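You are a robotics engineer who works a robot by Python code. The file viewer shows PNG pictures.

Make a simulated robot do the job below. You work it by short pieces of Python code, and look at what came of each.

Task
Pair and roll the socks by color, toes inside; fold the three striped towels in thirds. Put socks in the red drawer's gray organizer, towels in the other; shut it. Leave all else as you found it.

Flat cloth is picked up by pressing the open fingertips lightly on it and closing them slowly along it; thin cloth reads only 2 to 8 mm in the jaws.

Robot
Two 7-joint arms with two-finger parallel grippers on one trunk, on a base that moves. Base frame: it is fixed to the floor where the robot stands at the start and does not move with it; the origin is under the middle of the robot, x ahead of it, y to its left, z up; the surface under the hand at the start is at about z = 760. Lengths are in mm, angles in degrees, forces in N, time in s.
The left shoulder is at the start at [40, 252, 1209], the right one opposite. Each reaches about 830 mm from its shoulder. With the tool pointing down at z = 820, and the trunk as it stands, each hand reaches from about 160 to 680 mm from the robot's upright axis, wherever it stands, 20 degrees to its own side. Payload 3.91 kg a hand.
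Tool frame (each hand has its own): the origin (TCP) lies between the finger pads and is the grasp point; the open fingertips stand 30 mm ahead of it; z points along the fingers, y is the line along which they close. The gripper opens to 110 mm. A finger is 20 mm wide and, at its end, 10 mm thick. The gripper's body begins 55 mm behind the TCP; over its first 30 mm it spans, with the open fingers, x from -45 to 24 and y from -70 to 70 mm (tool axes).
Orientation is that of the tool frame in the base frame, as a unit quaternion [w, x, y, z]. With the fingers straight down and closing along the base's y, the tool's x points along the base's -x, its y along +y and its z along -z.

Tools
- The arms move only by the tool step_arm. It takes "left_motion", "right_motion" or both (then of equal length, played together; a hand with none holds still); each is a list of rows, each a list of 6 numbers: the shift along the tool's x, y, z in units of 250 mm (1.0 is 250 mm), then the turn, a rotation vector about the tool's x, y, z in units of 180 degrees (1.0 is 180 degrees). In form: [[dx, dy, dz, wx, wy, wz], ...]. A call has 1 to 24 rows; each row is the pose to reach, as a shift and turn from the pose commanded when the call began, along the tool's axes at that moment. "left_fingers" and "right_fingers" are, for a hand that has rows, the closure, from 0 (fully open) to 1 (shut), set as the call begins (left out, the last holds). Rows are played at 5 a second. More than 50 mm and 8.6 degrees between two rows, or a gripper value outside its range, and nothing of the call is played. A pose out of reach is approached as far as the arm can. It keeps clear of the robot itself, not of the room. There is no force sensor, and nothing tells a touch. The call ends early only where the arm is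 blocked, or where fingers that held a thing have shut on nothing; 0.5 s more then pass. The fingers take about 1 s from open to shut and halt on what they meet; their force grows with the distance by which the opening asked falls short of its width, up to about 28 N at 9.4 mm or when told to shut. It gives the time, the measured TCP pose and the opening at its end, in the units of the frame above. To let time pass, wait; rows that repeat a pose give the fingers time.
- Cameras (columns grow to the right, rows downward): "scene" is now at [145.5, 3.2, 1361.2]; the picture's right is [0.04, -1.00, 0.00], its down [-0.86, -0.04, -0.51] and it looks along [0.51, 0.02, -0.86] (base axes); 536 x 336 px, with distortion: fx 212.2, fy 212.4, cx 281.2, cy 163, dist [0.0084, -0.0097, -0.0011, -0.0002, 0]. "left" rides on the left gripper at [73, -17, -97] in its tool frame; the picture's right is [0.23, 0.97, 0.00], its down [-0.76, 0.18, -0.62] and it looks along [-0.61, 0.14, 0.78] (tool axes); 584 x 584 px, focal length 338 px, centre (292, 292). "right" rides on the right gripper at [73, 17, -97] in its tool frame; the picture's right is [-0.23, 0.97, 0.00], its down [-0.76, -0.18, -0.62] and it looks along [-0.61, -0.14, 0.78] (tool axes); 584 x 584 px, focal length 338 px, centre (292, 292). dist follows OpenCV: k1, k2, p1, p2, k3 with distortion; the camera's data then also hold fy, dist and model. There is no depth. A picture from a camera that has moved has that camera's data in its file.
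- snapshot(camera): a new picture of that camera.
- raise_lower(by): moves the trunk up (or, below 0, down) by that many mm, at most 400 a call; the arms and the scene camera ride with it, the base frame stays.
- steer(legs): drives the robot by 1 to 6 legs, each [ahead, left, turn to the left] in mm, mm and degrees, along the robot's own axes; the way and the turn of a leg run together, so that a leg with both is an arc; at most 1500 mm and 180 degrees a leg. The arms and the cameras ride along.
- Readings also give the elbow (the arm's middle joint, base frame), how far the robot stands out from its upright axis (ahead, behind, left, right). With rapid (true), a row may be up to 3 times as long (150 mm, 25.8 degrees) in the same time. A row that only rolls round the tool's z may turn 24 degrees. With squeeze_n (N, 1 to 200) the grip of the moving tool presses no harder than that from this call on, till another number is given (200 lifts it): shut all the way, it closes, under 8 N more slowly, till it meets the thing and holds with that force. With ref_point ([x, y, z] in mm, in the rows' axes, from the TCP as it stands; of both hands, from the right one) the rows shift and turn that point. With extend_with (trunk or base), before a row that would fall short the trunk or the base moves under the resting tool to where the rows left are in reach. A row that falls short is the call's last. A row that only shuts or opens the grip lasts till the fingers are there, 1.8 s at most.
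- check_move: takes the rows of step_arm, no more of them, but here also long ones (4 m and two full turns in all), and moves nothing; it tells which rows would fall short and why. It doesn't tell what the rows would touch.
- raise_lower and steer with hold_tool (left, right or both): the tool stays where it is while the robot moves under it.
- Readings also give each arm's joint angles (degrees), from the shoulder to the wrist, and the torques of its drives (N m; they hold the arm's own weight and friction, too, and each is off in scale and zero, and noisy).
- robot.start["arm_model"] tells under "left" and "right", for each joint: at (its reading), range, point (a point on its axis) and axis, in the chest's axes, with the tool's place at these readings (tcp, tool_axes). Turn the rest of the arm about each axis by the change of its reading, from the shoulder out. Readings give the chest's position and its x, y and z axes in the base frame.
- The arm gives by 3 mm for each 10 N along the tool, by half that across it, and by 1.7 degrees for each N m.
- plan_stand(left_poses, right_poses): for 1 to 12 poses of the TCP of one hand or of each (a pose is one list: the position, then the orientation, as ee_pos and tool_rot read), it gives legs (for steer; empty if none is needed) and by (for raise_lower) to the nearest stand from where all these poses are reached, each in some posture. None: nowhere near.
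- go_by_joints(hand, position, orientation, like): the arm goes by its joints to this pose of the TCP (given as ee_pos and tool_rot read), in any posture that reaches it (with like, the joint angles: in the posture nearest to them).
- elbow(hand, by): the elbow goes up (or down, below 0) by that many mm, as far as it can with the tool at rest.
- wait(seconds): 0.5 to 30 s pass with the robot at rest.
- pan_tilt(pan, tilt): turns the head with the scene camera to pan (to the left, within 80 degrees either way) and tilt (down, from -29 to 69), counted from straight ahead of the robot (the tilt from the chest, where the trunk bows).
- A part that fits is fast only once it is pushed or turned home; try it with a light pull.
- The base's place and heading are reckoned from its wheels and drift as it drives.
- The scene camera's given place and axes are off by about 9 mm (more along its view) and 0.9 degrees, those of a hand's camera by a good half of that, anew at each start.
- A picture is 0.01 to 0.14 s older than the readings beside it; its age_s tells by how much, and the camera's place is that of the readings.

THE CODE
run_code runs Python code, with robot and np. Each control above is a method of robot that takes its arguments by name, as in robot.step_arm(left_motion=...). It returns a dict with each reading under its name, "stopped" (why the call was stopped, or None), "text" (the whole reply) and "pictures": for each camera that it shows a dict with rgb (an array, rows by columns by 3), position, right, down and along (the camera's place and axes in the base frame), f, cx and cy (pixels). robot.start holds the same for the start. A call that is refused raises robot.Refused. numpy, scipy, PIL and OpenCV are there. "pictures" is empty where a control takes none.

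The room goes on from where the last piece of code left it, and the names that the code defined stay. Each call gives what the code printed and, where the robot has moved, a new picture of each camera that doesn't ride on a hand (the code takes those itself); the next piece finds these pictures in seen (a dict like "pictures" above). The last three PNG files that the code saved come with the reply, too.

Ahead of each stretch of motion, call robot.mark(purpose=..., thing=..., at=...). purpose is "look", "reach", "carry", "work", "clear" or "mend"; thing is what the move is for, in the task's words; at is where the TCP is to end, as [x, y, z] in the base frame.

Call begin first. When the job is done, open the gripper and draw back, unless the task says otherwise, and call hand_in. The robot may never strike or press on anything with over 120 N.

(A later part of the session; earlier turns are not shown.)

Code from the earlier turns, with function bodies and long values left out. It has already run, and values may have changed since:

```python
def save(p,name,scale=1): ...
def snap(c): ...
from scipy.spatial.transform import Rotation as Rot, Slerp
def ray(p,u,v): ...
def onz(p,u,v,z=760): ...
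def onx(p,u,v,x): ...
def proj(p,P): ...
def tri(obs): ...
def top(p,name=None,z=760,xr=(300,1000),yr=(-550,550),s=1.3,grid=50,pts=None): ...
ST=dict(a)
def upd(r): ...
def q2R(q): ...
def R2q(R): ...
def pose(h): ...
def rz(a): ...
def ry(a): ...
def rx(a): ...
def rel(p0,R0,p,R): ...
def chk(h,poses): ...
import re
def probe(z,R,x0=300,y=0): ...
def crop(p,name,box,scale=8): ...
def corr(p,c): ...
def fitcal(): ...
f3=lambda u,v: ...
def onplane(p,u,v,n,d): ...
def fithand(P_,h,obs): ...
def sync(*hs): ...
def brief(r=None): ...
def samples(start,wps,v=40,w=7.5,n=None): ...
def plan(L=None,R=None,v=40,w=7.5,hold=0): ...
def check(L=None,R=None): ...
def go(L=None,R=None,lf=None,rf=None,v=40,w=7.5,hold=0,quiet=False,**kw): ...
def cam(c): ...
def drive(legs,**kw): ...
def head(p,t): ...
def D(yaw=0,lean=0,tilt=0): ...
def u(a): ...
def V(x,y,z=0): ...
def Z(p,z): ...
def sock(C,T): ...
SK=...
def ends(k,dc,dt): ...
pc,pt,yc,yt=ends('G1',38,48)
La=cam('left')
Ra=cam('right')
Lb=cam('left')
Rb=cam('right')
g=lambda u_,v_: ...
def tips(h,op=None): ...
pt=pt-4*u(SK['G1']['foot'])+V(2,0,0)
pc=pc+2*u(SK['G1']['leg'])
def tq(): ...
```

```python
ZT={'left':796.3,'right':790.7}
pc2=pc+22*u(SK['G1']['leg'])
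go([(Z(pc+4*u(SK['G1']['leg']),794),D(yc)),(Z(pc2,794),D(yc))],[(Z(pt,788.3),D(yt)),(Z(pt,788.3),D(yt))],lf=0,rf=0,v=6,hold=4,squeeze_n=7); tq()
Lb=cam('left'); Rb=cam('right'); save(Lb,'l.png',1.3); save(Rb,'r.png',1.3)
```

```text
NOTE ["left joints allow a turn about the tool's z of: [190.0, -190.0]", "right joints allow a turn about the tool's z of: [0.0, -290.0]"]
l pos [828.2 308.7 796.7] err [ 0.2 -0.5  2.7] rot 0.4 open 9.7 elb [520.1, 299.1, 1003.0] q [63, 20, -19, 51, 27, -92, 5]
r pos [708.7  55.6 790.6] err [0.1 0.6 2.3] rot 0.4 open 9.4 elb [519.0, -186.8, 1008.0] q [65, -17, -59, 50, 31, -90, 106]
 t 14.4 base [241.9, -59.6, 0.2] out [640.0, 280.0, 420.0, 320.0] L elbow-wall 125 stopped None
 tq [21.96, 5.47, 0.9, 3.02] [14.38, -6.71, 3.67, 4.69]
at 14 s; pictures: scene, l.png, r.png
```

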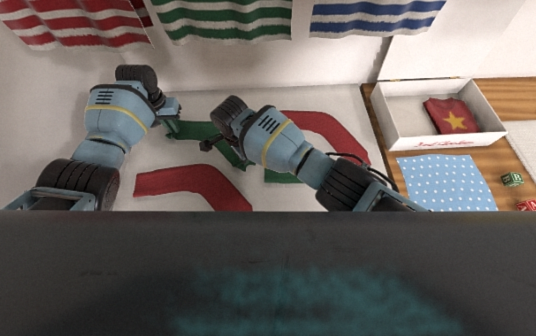

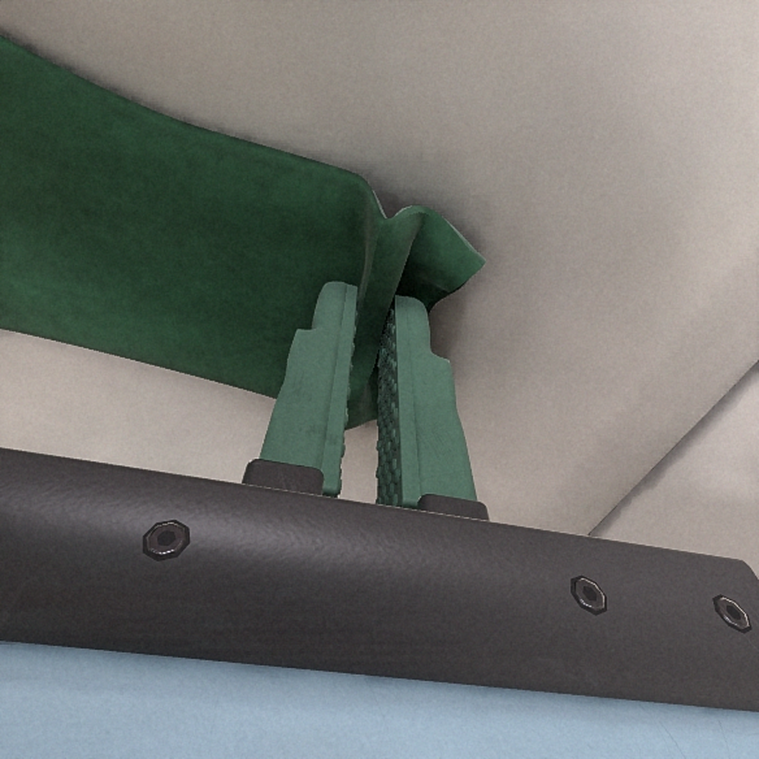

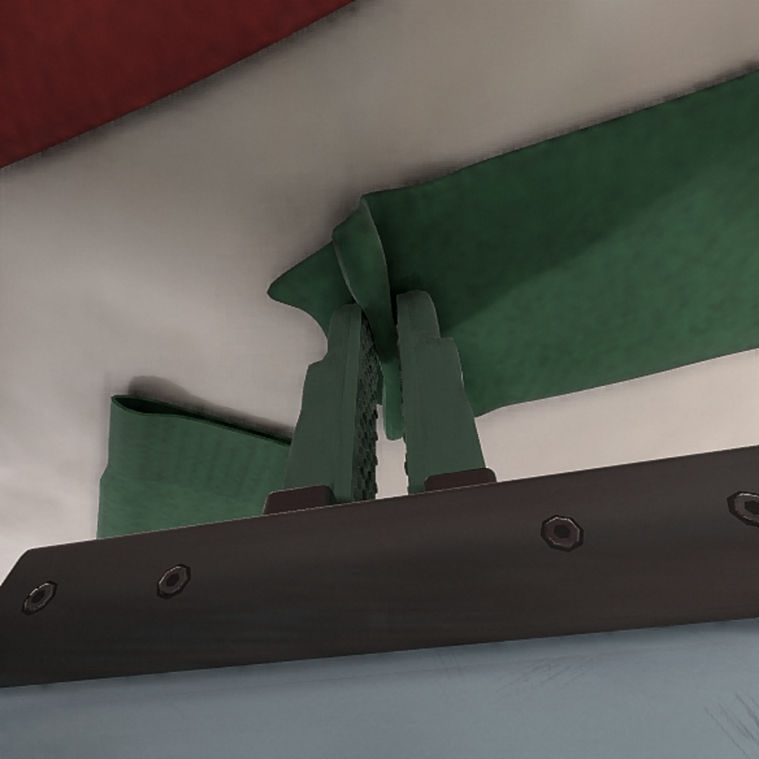

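```python
def clean(r): return [l for l in r['text'].split('\n') if not re.match(r'(clock|left_|right_|trunk travel|robot x|stands out|chest|head pan)',l)]
qc,qt,yc2,yt2=ends('G2',58,70); print(qc,qt,yc2,yt2)
out=u(-118.2+90)
robot.mark(purpose='carry',thing='green sock onto its mate',at=[671,-68,803])
L=[(V(815,298,825),D(yc,3)),(V(745,200,875),D(yc2+2,12)),(Z(qc+75*out,885),D(yc2,15))]
R=[(V(696,58,820),D(yt,3)),(V(628,-38,870),D(yt2+2,12)),(Z(qt+75*out,880),D(yt2,15))]
print(check(L,R))
go(L,R,v=35)
Sx=cam('scene'); save(Sx,'s.png',2.5)
Lb=cam('left'); Rb=cam('right'); save(Lb,'l.png',1.); save(Rb,'r.png',1.)
```

```text
[670.67945827 -67.99602001   0.        ] [ 549.00050182 -302.57892423    0.        ] 0.6712238186304091 -55.2287761813696
every row is in reach
NOTE ["left joints allow a turn about the tool's z of: [260.0, -10.0]", "right joints allow a turn about the tool's z of: [50.0, -320.0]"]
l pos [ 736.8 -104.2  885.7] err [ 0.  -0.8  0.7] rot 0.1 open 4.2 elb [484.8, 103.0, 962.8] q [54, -13, -41, 81, 5, -105, 44]
r pos [ 614.  -338.2  880.2] err [-1.1 -0.2  0.2] rot 0.3 open 4.0 elb [455.9, -576.1, 1102.9] q [75, 58, -81, 128, 52, -94, 125]
 t 18.0 base [241.9, -59.6, 0.2] out [520.0, 280.0, 320.0, 590.0] L elbow-wall 318 stopped None
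at 19 s; pictures: scene, s.png, l.png, r.png
```

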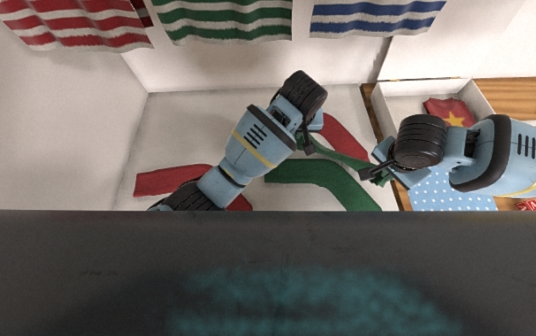

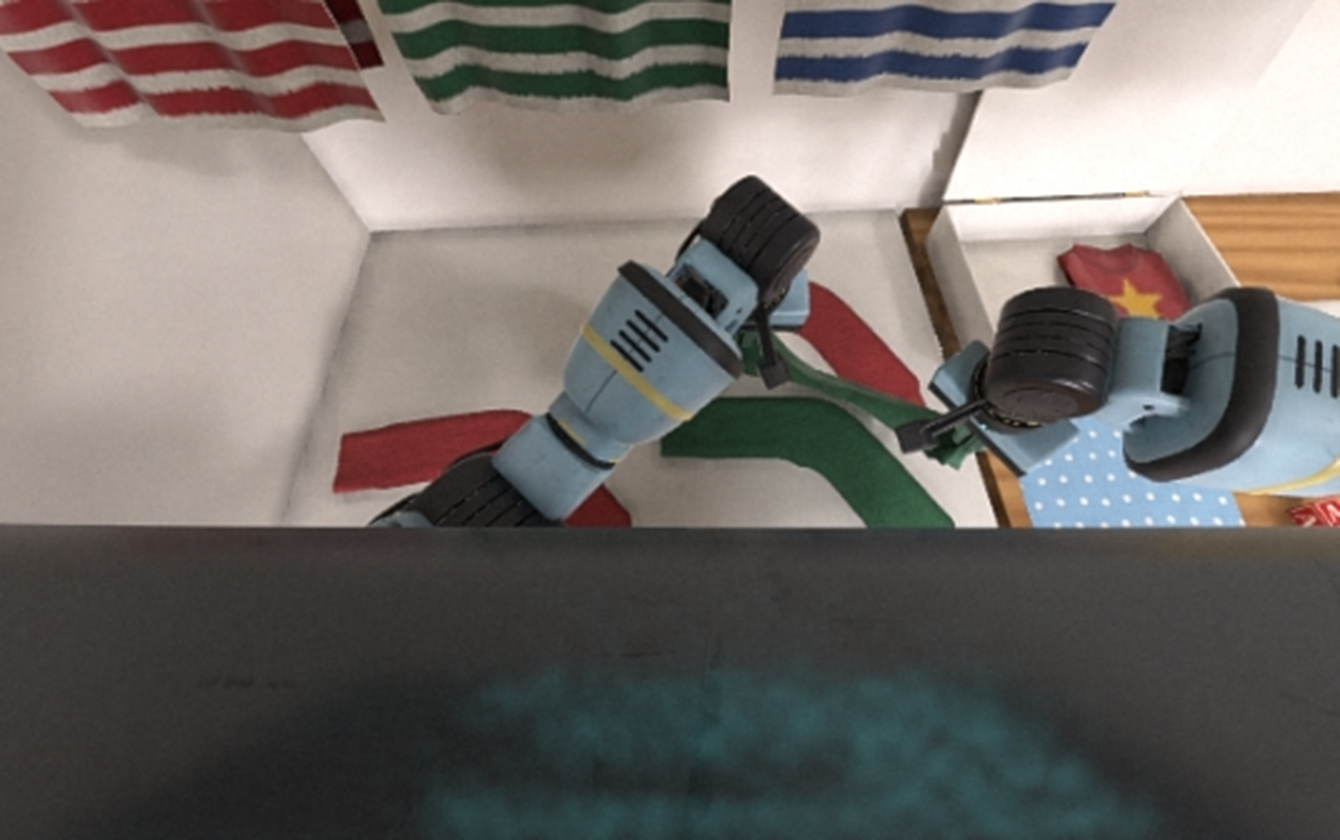

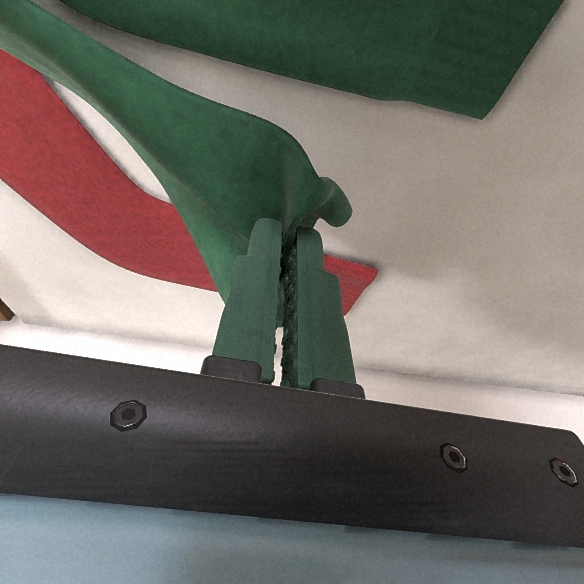

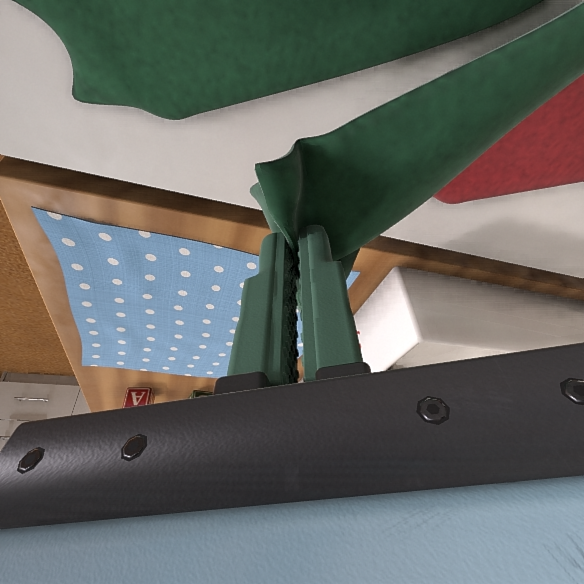

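```python
L=[(Z(qc+62*out,845),D(yc2,10)),(Z(qc+35*out,820),D(yc2,5)),(Z(qc,807),D(yc2,0))]
R=[(Z(qt+62*out,840),D(yt2,10)),(Z(qt+35*out,815),D(yt2,5)),(Z(qt,802),D(yt2,0))]
print(check(L,R))
go(L,R,v=20)
Sx=cam('scene'); top(Sx,'t.png',xr=(450,950),yr=(-450,150),s=1.8,z=764)
Lb=cam('left'); Rb=cam('right'); save(Lb,'l.png',1.); save(Rb,'r.png',1.)
```

```text
every row is in reach
NOTE ["left joints allow a turn about the tool's z of: [250.0, -20.0]", "right joints allow a turn about the tool's z of: [50.0, -320.0]"]
l pos [670.3 -67.3 807.6] err [-0.4  0.7  0.6] rot 0.3 open 4.2 elb [444.0, 131.0, 926.1] q [44, -8, -40, 84, 11, -109, 43]
r pos [ 548.3 -302.4  802.4] err [-0.7  0.2  0.4] rot 0.1 open 4.0 elb [431.9, -577.2, 1071.9] q [64, 58, -85, 126, 52, -78, 127]
 t 20.8 base [241.9, -59.5, 0.2] out [480.0, 280.0, 310.0, 590.0] L elbow-wall 287 stopped None
at 21 s; pictures: scene, t.png, l.png, r.png
```

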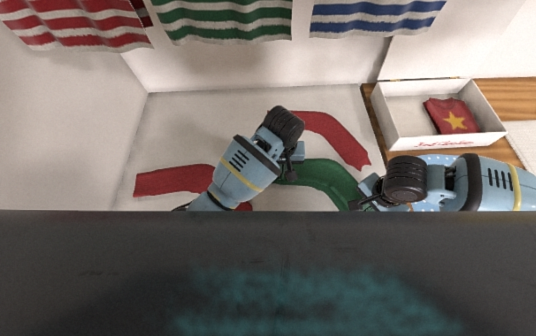

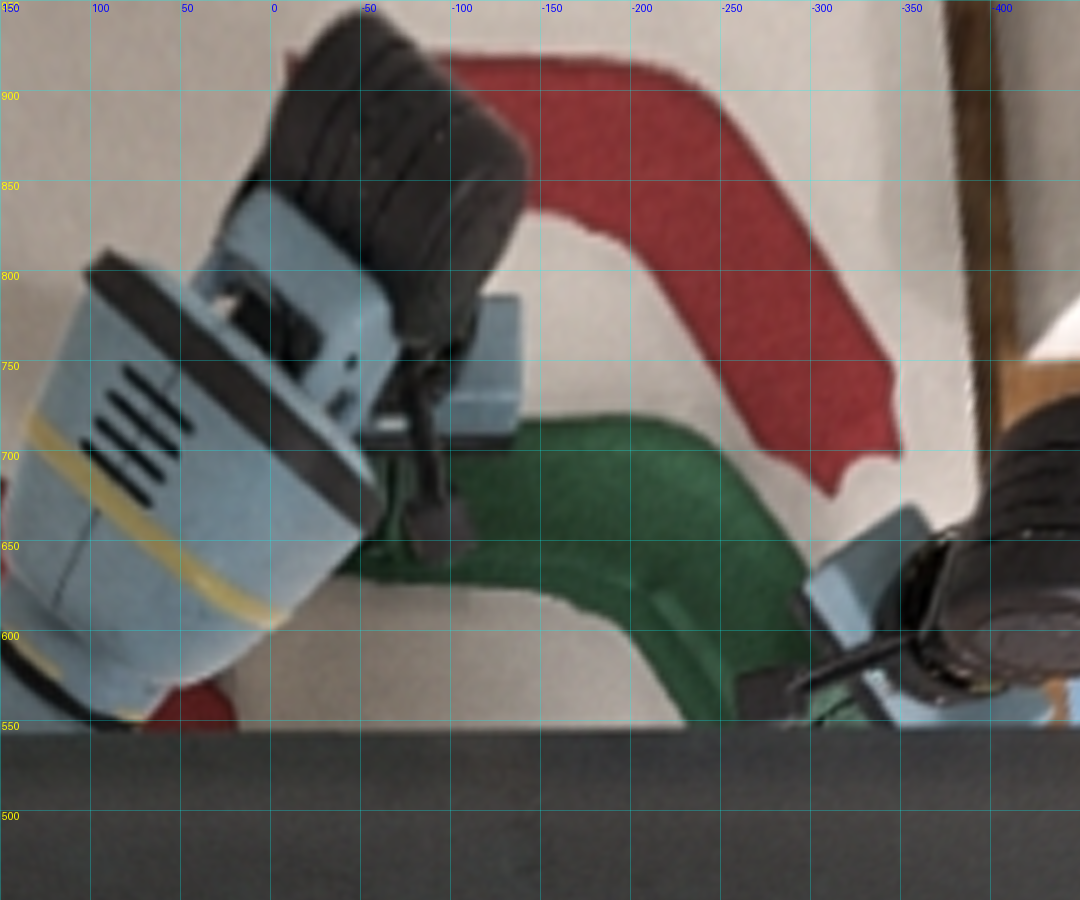

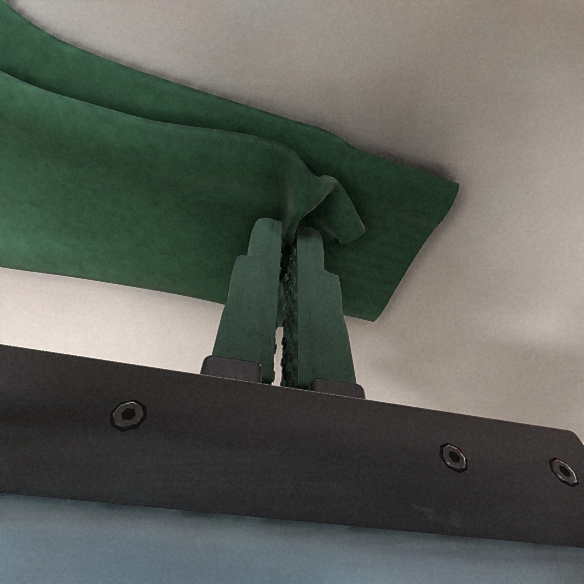

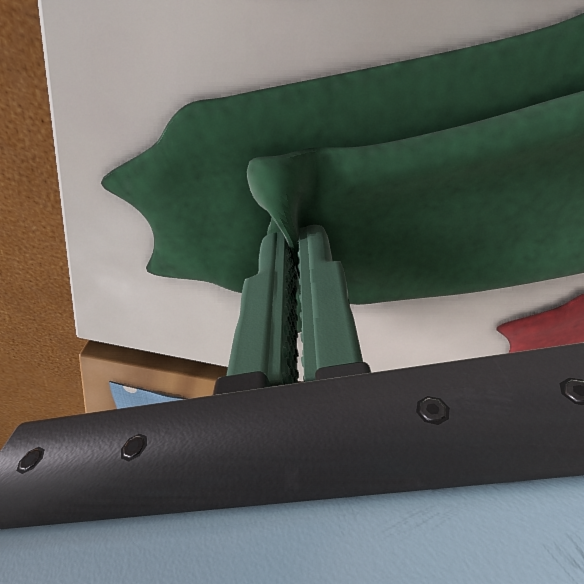

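```python
top(Lb,'tl.png',xr=(580,780),yr=(-220,30),s=3.5,z=765,pts=tips('left'))
top(Rb,'tr.png',xr=(440,700),yr=(-400,-150),s=3.5,z=765,pts=tips('right'))
crop(Rb,'c.png',(200,110,380,290),5)
```

```text
at 21 s; pictures: tl.png, tr.png, c.png
```

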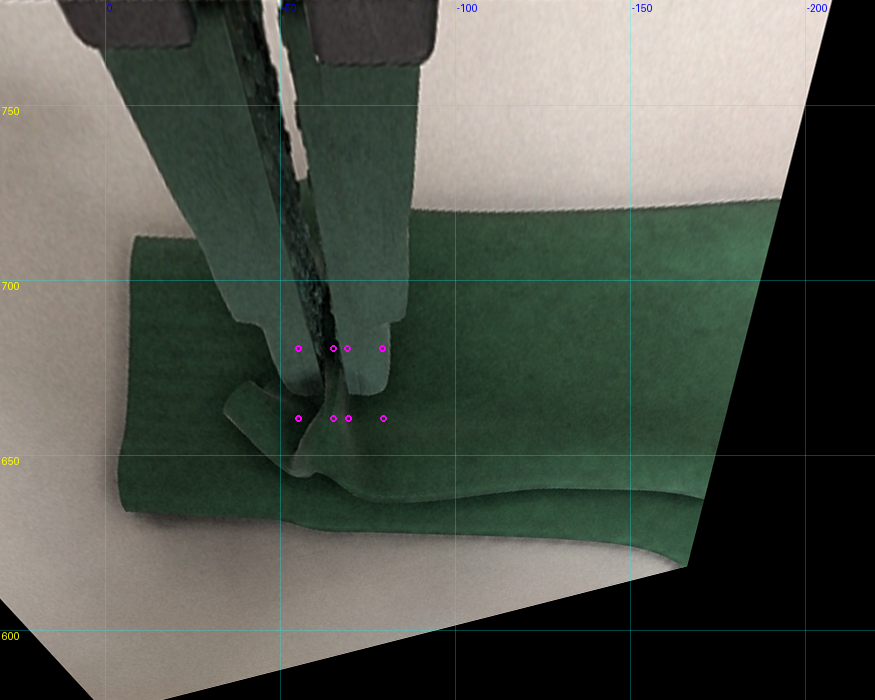

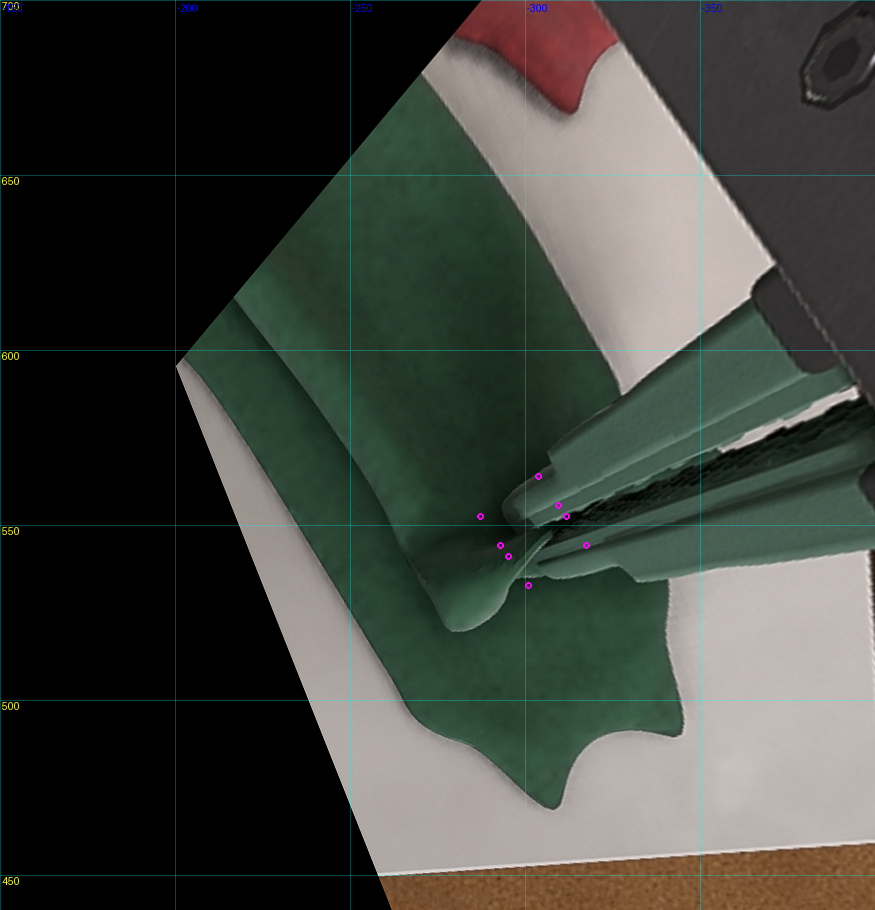

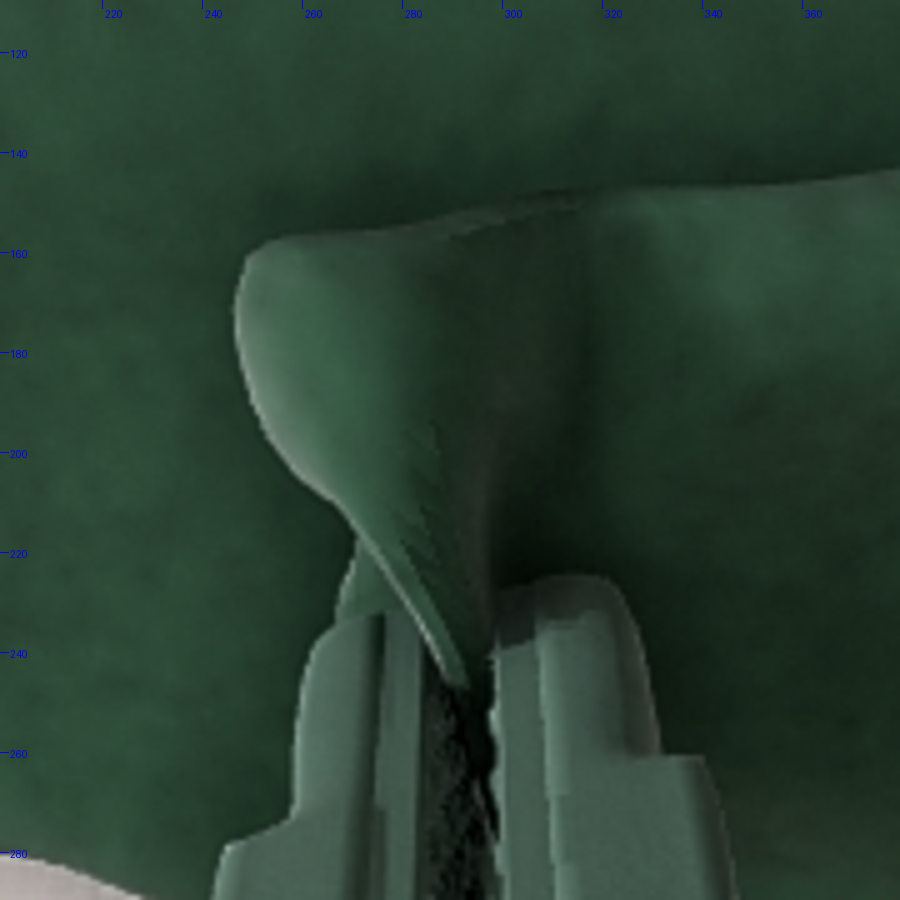

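```python
import builtins
_print=builtins.print
def print(*a,**k):
    if a and a[0]=='NOTE':
        e=[l for l in a[1] if 'joints allow' not in l]
        if e: _print('NOTE',e)
    else: _print(*a,**k)
fo=u(SK['G2']['foot']); le=u(SK['G2']['leg'])
qc2=qc+V(-8,0); qt2=qt+13*V(-.57,.82)+6*fo
go([(Z(qc2,805),D(yc2))],[(Z(qt2,799),D(yt2))],v=10,quiet=True)
robot.mark(purpose='clear',thing='green sock pair',at=[663,-45,850])
go([(Z(qc2-20*le,805),D(yc2))],[(Z(qt2+20*fo,799),D(yt2))],lf=46,rf=46,v=7,hold=1,quiet=True,squeeze_n=20)
go([(Z(qc2-22*le,850),D(yc2,5))],[(Z(qt2+20*fo,845),D(yt2))],v=30)
Lb=cam('left'); Rb=cam('right'); save(Lb,'l.png',1.3); save(Rb,'r.png',1.3)
```

```text
l pos [661.9 -45.3 850.4] err [-0.5  0.7  0.4] rot 0.2 open 46.0 elb [437.9, 148.9, 919.1] q [43, -5, -40, 97, 10, -115, 43]
r pos [ 519.1 -306.4  845.4] err [-1.1  0.3  0.4] rot 0.1 open 45.5 elb [416.9, -592.9, 1089.9] q [65, 63, -82, 137, 54, -83, 130]
 t 24.0 base [241.9, -59.6, 0.2] out [460.0, 280.0, 310.0, 600.0] L elbow-wall 269 stopped None
at 24 s; pictures: scene, l.png, r.png
```

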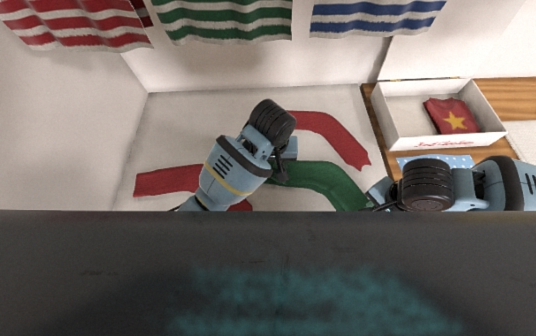

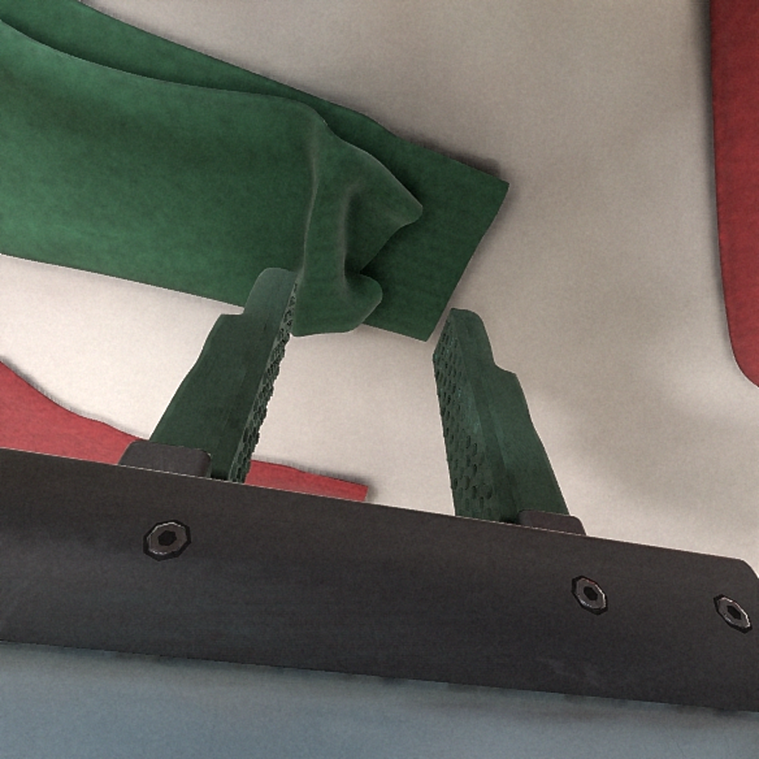

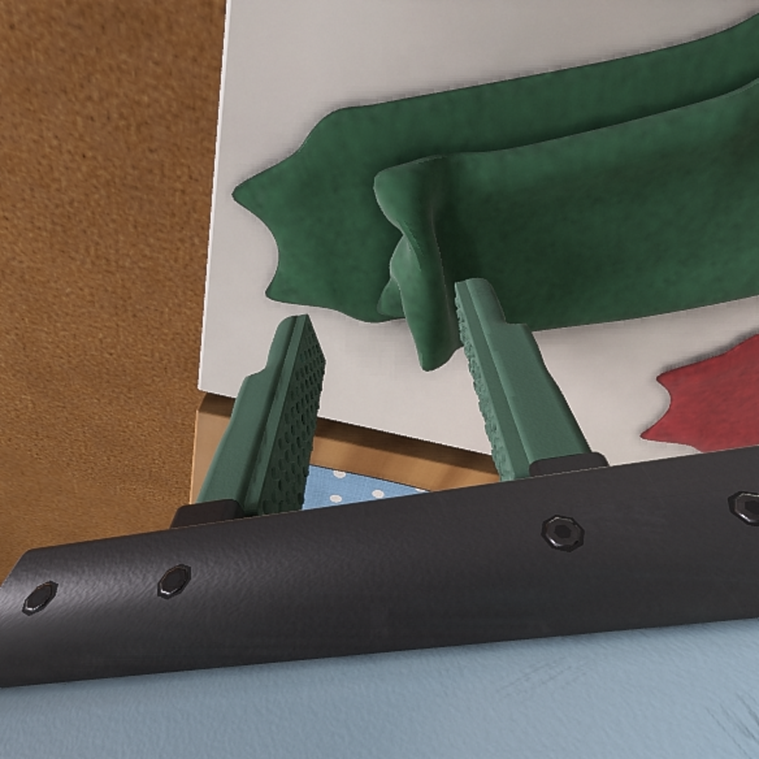

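```python
top(Lb,'tl.png',xr=(560,780),yr=(-240,40),s=3,z=765)
top(Rb,'tr.png',xr=(420,700),yr=(-400,-120),s=3,z=765)
Sx=cam('scene'); top(Sx,'t.png',xr=(500,950),yr=(-450,150),s=1.8,z=764)
```

```text
at 24 s; pictures: tl.png, tr.png, t.png
```

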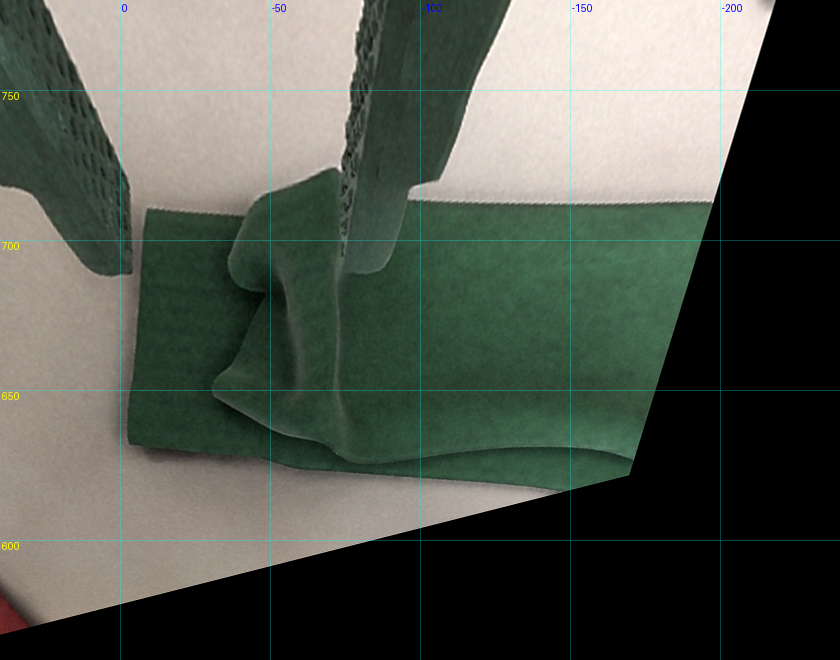

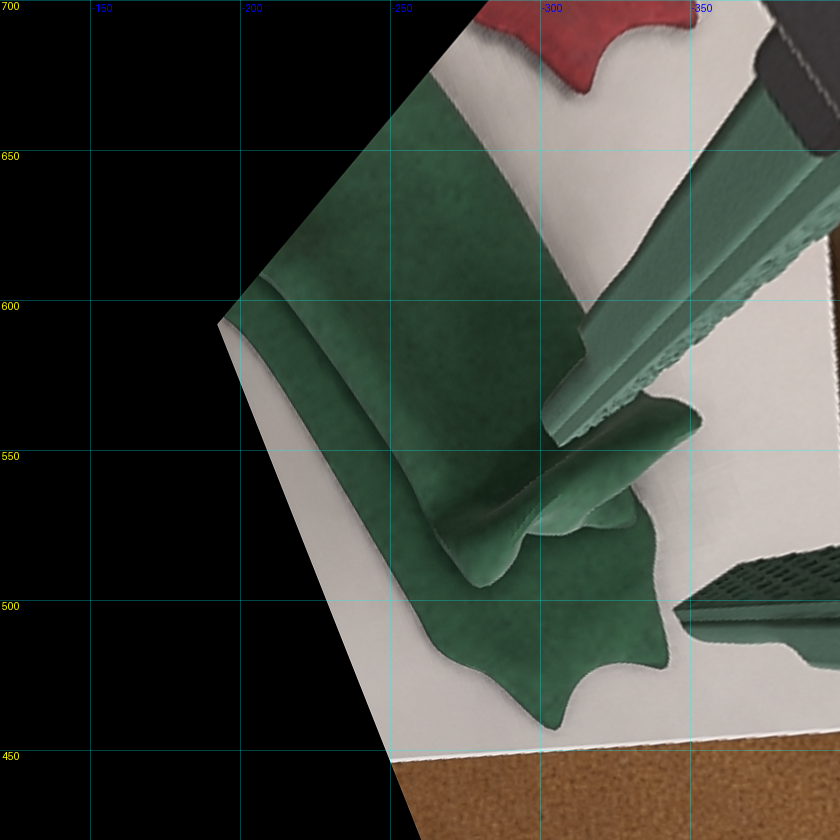

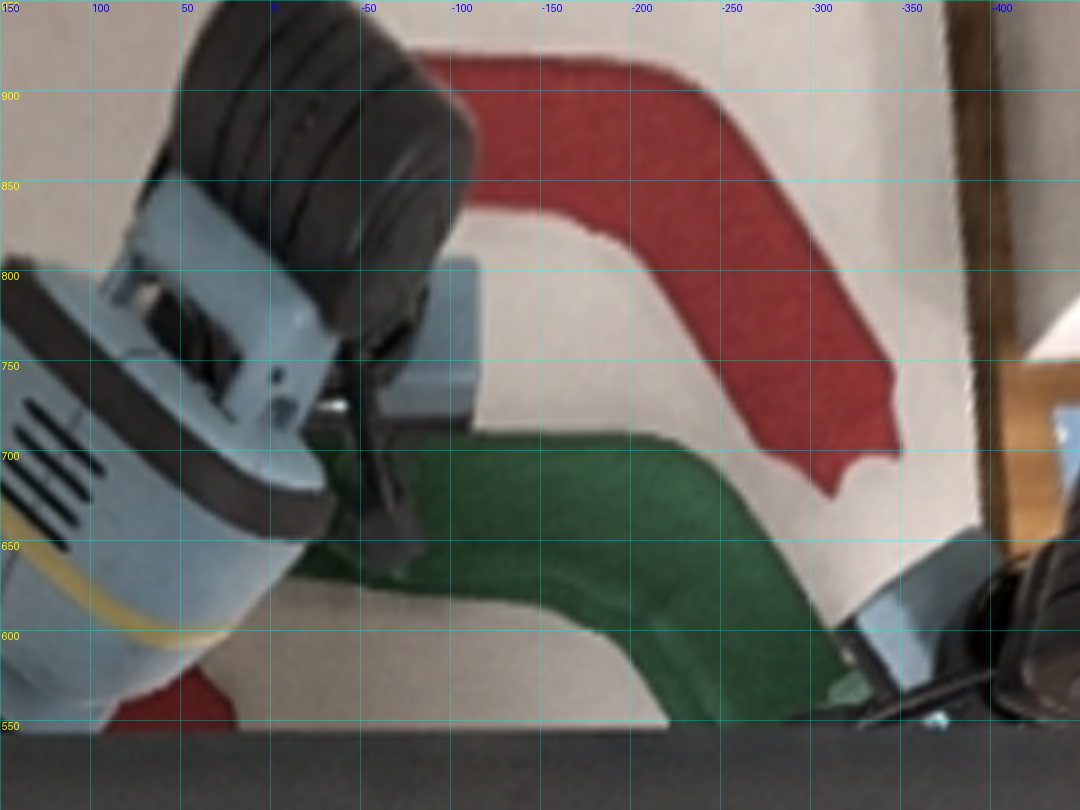

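```python
AM=robot.start['arm_model']
def fk(h,q):
    m=AM[h]; Rm=np.eye(3); t=np.zeros(3); pts=[];axs=[]
    for i in range(7):
        p=np.array(m['point'][i]); a=np.array(m['axis'][i]); a=a/np.linalg.norm(a)
        pts.append(Rm@p+t); axs.append(Rm@a)
        Ri=Rot.from_rotvec(a*np.radians(q[i]-m['at'][i])).as_matrix()
        t=Rm@(p-Ri@p)+t; Rm=Rm@Ri
    return Rm@np.array(m['tcp'])+t, Rm@np.array(m['tool_axes']).T, np.array(pts), np.array(axs)
def chest(): return np.array(ST['chest position']), np.array(ST['chest axes']).T
def swivel(h,q):
    _,_,P,_=fk(h,q); C=np.array(robot.start['chest axes']).T; P=P@C.T
    s,e,w=P[1],P[3],P[5]; n=(w-s)/np.linalg.norm(w-s); d=e-s; d-=n*(d@n)
    dn=np.array([0,0,-1.]); dn-=n*(dn@n); dn/=np.linalg.norm(dn); lat=np.cross(n,dn)*(1 if h=='left' else -1)
    return round(np.degrees(np.arctan2(d@lat,d@dn))), round(np.linalg.norm(d))
c,C=chest(); print(c,C)
for h in('left','right'):
    t,Rm,P,_=fk(h,ST[h+'_joint angles']); print(h,(C@t+c).round(1),ST[h+'_ee_pos'],(C@P[3]+c).round())
for h,qs in dict(left=[[54,17,-21,75,26,-104,16],[64,22,-18,51,28,-93,3],[54,-13,-41,81,5,-105,44],[44,-8,-40,84,11,-109,43],[43,-5,-40,97,10,-115,43]],right=[[73,35,-54,84,60,-99,38],[65,0,-63,80,31,-105,107],[65,-17,-59,50,32,-90,106],[75,58,-81,128,52,-94,125],[64,58,-85,126,52,-78,127],[65,63,-82,137,54,-83,130]]).items():
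    print(h,[swivel(h,q) for q in qs])
```

```text
Traceback (most recent call last):
  File "code23", line 17, in <module>
    c,C=chest(); print(c,C)
                 ~~~~~^^^^^
  File "code21", line 5, in print
    if a and a[0]=='NOTE':
             ^^^^^^^^^^^^
ValueError: The truth value of an array with more than one element is ambiguous. Use a.any() or a.all()
at 24 s; pictures: none, as the robot has not moved
```

```python
def print(*a,**k):
    if a and isinstance(a[0],str) and a[0]=='NOTE':
        e=[l for l in a[1] if 'joints allow' not in l]
        if e: _print('NOTE',e)
    else: _print(*a,**k)
c,C=chest(); print(c,C)
for h in('left','right'):
    t,Rm,P,_=fk(h,ST[h+'_joint angles']); print(h,(C@t+c).round(1),ST[h+'_ee_pos'],(C@P[3]+c).round())
for h,qs in dict(left=[[54,17,-21,75,26,-104,16],[64,22,-18,51,28,-93,3],[54,-13,-41,81,5,-105,44],[44,-8,-40,84,11,-109,43],[43,-5,-40,97,10,-115,43]],right=[[73,35,-54,84,60,-99,38],[65,0,-63,80,31,-105,107],[65,-17,-59,50,32,-90,106],[75,58,-81,128,52,-94,125],[64,58,-85,126,52,-78,127],[65,63,-82,137,54,-83,130]]).items():
    print(h,[swivel(h,q) for q in qs])
```

```text
[ 261.3  -59.  1214.8] [[ 0.9497 -0.0091  0.3129]
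 [ 0.0087  1.      0.0029]
 [-0.3129  0.      0.9498]]
left [662.6 -45.  850.6] [661.9, -45.3, 850.4] [438. 149. 919.]
right [ 519.3 -307.   845.1] [519.1, -306.4, 845.4] [ 417. -593. 1090.]
left [(27, 171), (30, 111), (15, 185), (12, 191), (13, 219)]
right [(61, 191), (44, 182), (34, 108), (84, 273), (86, 271), (86, 285)]
at 24 s; pictures: none, as the robot has not moved
```

```python
pc,pt,yc,yt=ends('R2',38,50); print(pc,pt,yc,yt)
for ln in (10,15,20,25): print(ln,check([(Z(pc,820),D(yc,ln)),(Z(pc,790),D(yc,ln))],[(Z(pt,820),D(yt)),(Z(pt,788),D(yt))])[:200])
```

```text
[879.08863228 -46.47378097   0.        ] [ 727.41559152 -307.02515164    0.        ] -2.128526772980706 -58.02852677298071
10 left hand would fall short: row 1, 2 (row 1: the arm is stretched; short by 7.0 mm and 0.0 degrees; the last pose is in reach with the trunk moved by -150.0 mm; with extend_with the robot looks for a 
15 every row is in reach
20 every row is in reach
25 every row is in reach
at 24 s; pictures: scene
```

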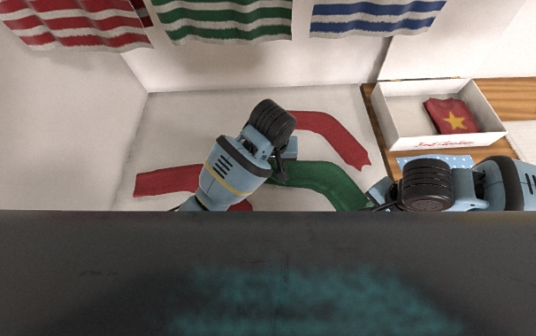

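```python
robot.mark(purpose='reach',thing='far red sock',at=[879,-46,796])
go([(V(800,-46,835),D(yc,15)),(Z(pc,808),D(yc,17))],[(V(650,-307,835),D(yt)),(Z(pt,803),D(yt))],v=35)
Lb=cam('left'); Rb=cam('right')
top(Lb,'tl.png',xr=(780,980),yr=(-200,40),s=3,z=764,pts=tips('left'))
top(Rb,'tr.png',xr=(620,820),yr=(-400,-160),s=3,z=763,pts=tips('right'))
```

```text
l pos [878.7 -46.1 809. ] err [-0.4  0.4  1. ] rot 0.3 open 46.0 elb [553.1, 95.2, 1045.1] q [73, -15, -34, 31, 12, -70, 29]
r pos [ 727.  -307.1  803.8] err [-0.4 -0.1  0.8] rot 0.3 open 45.5 elb [509.1, -513.0, 1066.9] q [75, 43, -79, 90, 66, -78, 106]
 t 26.0 base [241.8, -59.5, 0.2] out [660.0, 280.0, 320.0, 530.0] L elbow-wall 331 stopped None
at 26 s; pictures: scene, tl.png, tr.png
```

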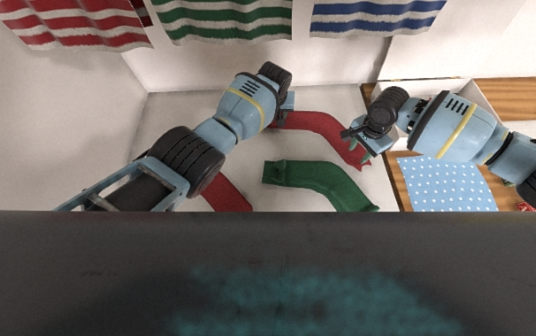

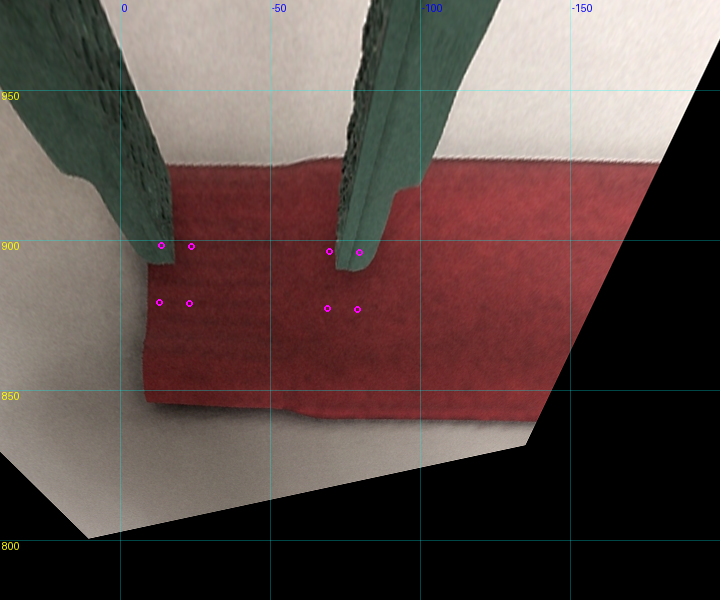

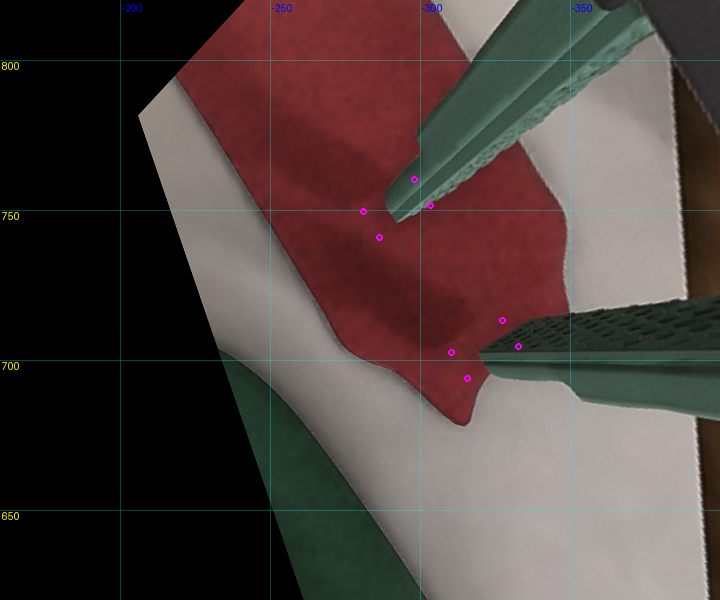

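```python
def touch(targets,press=2.3,step=3.0,maxn=3,v=10):
    """targets: {hand:(xy,z_expected,R)}; lowers till each hand meets the surface; returns contact heights"""
    z={h:t[1]-press for h,t in targets.items()}; done={}
    for i in range(maxn+1):
        hs=[h for h in targets if h not in done]
        go(**{h[0].upper():[(Z(targets[h][0],z[h]),targets[h][2])] for h in hs},v=v,quiet=True)
        for h in hs:
            zm=pose(h)[0][2]; e=zm-z[h]; print(h,'cmd',round(z[h],1),'meas',zm,'tq',ST[h+'_joint torques'][:4])
            if e>1.7: done[h]=zm
            else: z[h]-=step
        if len(done)==len(targets): return done
    raise RuntimeError('no touch')
pc=pc+V(4,0)
zc=touch({'left':(pc,797,D(yc,17)),'right':(pt,791.5,D(yt))}); print(zc)
le=u(SK['R2']['leg']); fo=u(SK['R2']['foot'])
zl,zr=zc['left']-2.3,zc['right']-2.3
go([(Z(pc+4*le,zl),D(yc,17)),(Z(pc+16*le,zl),D(yc,17))],[(Z(pt-4*fo,zr),D(yt)),(Z(pt-16*fo,zr),D(yt))],lf=0,rf=0,v=4,hold=3,squeeze_n=7)
Lb=cam('left'); Rb=cam('right'); save(Lb,'l.png',1.); save(Rb,'r.png',1.)
```

```text
left cmd 794.7 meas 796.6 tq [24.73, -1.8, 0.14, 3.65]
right cmd 789.2 meas 790.0 tq [15.47, 3.43, 7.98, 2.3]
right cmd 786.2 meas 789.2 tq [13.63, 2.39, 6.96, 1.16]
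{'left': np.float64(796.6), 'right': np.float64(789.2)}
NOTE ['left hand out of reach, approached as far as the arm can: row 4 (row 4: the arm is stretched; short by 5.0 mm and 0.0 degrees)']
l pos [880.9 -53.8 796.1] err [-1.6  8.7  1.8] rot 0.4 open 19.0 elb [566.0, 77.9, 1084.0] q [84, -16, -78, 15, 56, -57, 34]
r pos [ 737.9 -300.5  789.2] err [-3.1 -1.9  2.3] rot 0.4 open 19.3 elb [515.2, -499.1, 1059.0] q [74, 40, -79, 86, 65, -77, 105]
 t 30.4 base [241.9, -59.6, 0.2] out [670.0, 280.0, 320.0, 520.0] L elbow-wall 349 stopped None
Traceback (most recent call last):
  File "code27", line 18, in <module>
    go([(Z(pc+4*le,zl),D(yc,17)),(Z(pc+16*le,zl),D(yc,17))],[(Z(pt-4*fo,zr),D(yt)),(Z(pt-16*fo,zr),D(yt))],lf=0,rf=0,v=4,hold=3,squeeze_n=7)
    ~~^^^^^^^^^^^^^^^^^^^^^^^^^^^^^^^^^^^^^^^^^^^^^^^^^^^^^^^^^^^^^^^^^^^^^^^^^^^^^^^^^^^^^^^^^^^^^^^^^^^^^^^^^^^^^^^^^^^^^^^^^^^^^^^^^^^^^^
  File "code11", line 66, in go
    brief(); sync(*out.keys()); raise RuntimeError('stopped: %s'%r['stopped'])
                                ^^^^^^^^^^^^^^^^^^^^^^^^^^^^^^^^^^^^^^^^^^^^^^
RuntimeError: stopped: None
at 30 s; pictures: scene
```

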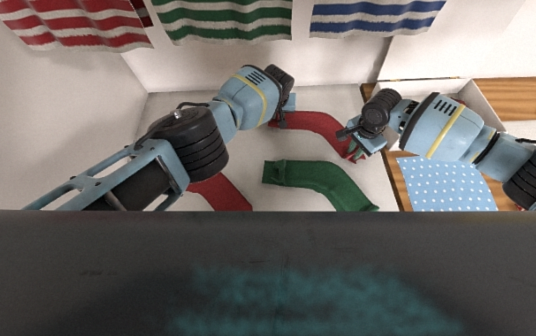

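```python
upd(robot.wait(seconds=0.5)); brief()
Lb=cam('left'); Rb=cam('right'); save(Lb,'l.png',1.); save(Rb,'r.png',1.)
print(swivel('left',ST['left_joint angles']))
```

```text
l pos [881.7 -53.7 796.2] err [0.8 0.1 0.1] rot 0.2 open 4.0 elb [563.2, 71.0, 1086.0] q [83, -17, -72, 13, 50, -57, 32]
r pos [ 737.7 -300.5  789.3] err [-0.2  0.   0.1] rot 0.2 open 3.8 elb [514.1, -499.0, 1060.2] q [74, 40, -79, 86, 65, -77, 105]
 t 32.4 base [241.9, -59.6, 0.2] out [670.0, 280.0, 320.0, 520.0] L elbow-wall 355 stopped None
(61, 5)
at 32 s; pictures: scene, l.png, r.png
```

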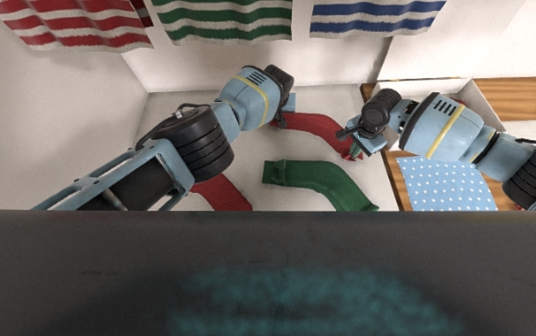

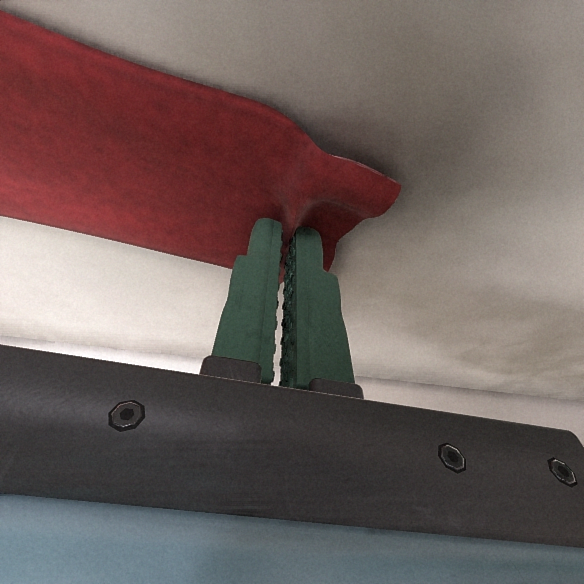

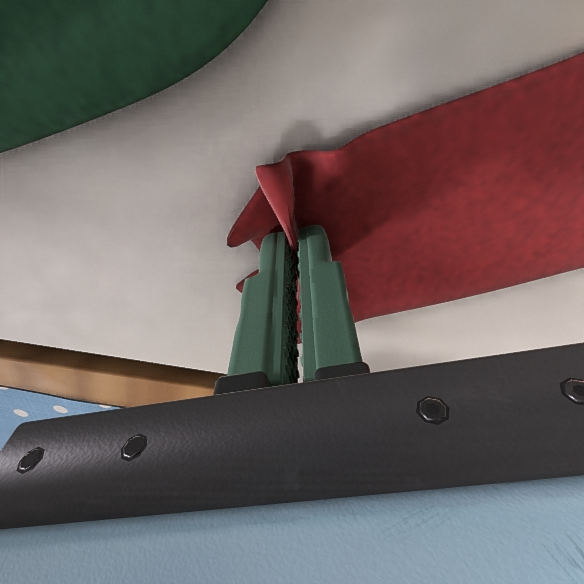

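```python
robot.mark(purpose='carry',thing='red sock onto its mate',at=[638,325,806])
go([(V(872,-55,820),D(yc,17)),(V(850,-52,855),D(yc,17))],[(V(732,-295,813),D(yt,3)),(V(717,-280,850),D(yt,10))],v=20)
sync(); print(swivel('left',ST['left_joint angles']))
Lb=cam('left'); save(Lb,'l.png',1.)
```

```text
l pos [850.9 -51.6 854.5] err [ 0.9  0.4 -0.5] rot 0.3 open 4.0 elb [582.9, 172.1, 1072.0] q [83, 1, -76, 55, 48, -75, 51]
r pos [ 716.7 -280.7  847.9] err [-0.3 -0.7 -2.1] rot 0.4 open 3.7 elb [525.1, -502.2, 1081.1] q [79, 40, -82, 100, 58, -89, 119]
 t 34.0 base [241.9, -59.6, 0.2] out [640.0, 280.0, 310.0, 520.0] L elbow-wall 256 stopped None
(66, 120)
at 34 s; pictures: scene, l.png
```

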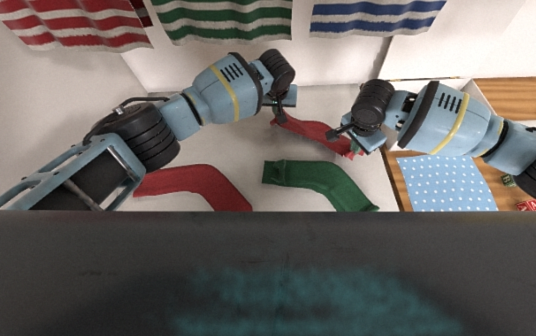

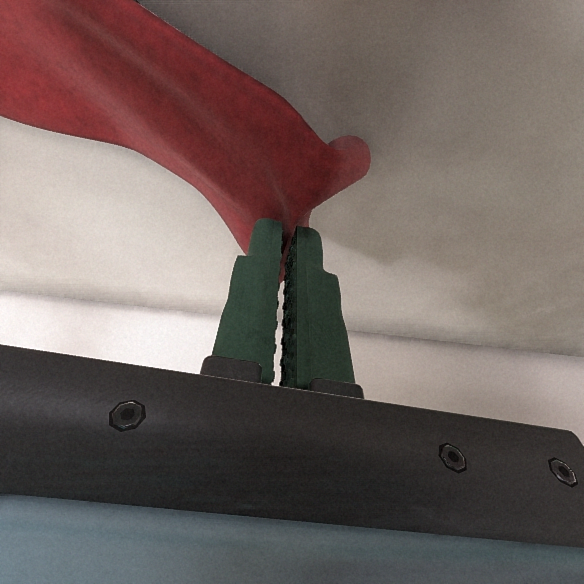

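```python
upd(robot.elbow(hand='left',by=-75)); sync(); brief(); print(swivel('left',ST['left_joint angles']))
go([(V(810,-20,895),D(yc+3,24))],[(V(683,-250,890),D(yt+3,15))],v=30); print(swivel('left',ST['left_joint angles']))
drive([[-120,0,0]])
Sx=cam('scene'); top(Sx,'t.png',xr=(400,950),yr=(-450,480),s=1.4,z=764)
```

```text
l pos [850.5 -51.6 854.1] err [0. 0. 0.] rot 0.0 open 4.0 elb [537.9, 120.0, 1012.2] q [67, -10, -37, 54, 12, -85, 33]
r pos [ 716.6 -280.3  847.9] err [0. 0. 0.] rot 0.0 open 3.7 elb [525.1, -502.2, 1081.1] q [79, 40, -82, 100, 58, -89, 119]
 t 36.0 base [241.9, -59.6, 0.2] out [640.0, 280.0, 320.0, 520.0] L elbow-wall 305 stopped None
(22, 120)
l pos [810.4 -19.9 895.7] err [0.4 0.1 0.7] rot 0.2 open 4.0 elb [507.0, 164.0, 968.1] q [58, -2, -38, 82, 8, -96, 38]
r pos [ 681.8 -248.9  889.8] err [-1.2  1.1 -0.2] rot 0.2 open 3.7 elb [535.0, -494.1, 1088.0] q [82, 39, -82, 112, 56, -98, 127]
 t 37.7 base [241.9, -59.6, 0.2] out [590.0, 280.0, 320.0, 500.0] L elbow-wall 259 stopped None
(22, 187)
l pos [690.7 -23.2 895.2] err [0. 0. 0.] rot 0.0 open 4.0 elb [387.9, 161.9, 968.2] q [58, -2, -38, 82, 8, -96, 38]
r pos [ 561.4 -251.7  889.8] err [0. 0. 0.] rot 0.0 open 3.7 elb [413.1, -496.0, 1088.0] q [82, 39, -82, 112, 56, -98, 127]
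 t 39.5 base [115.6, -61.8, 0.4] out [590.0, 280.0, 320.0, 500.0] L elbow-wall 252 stopped None
at 40 s; pictures: scene, t.png
```

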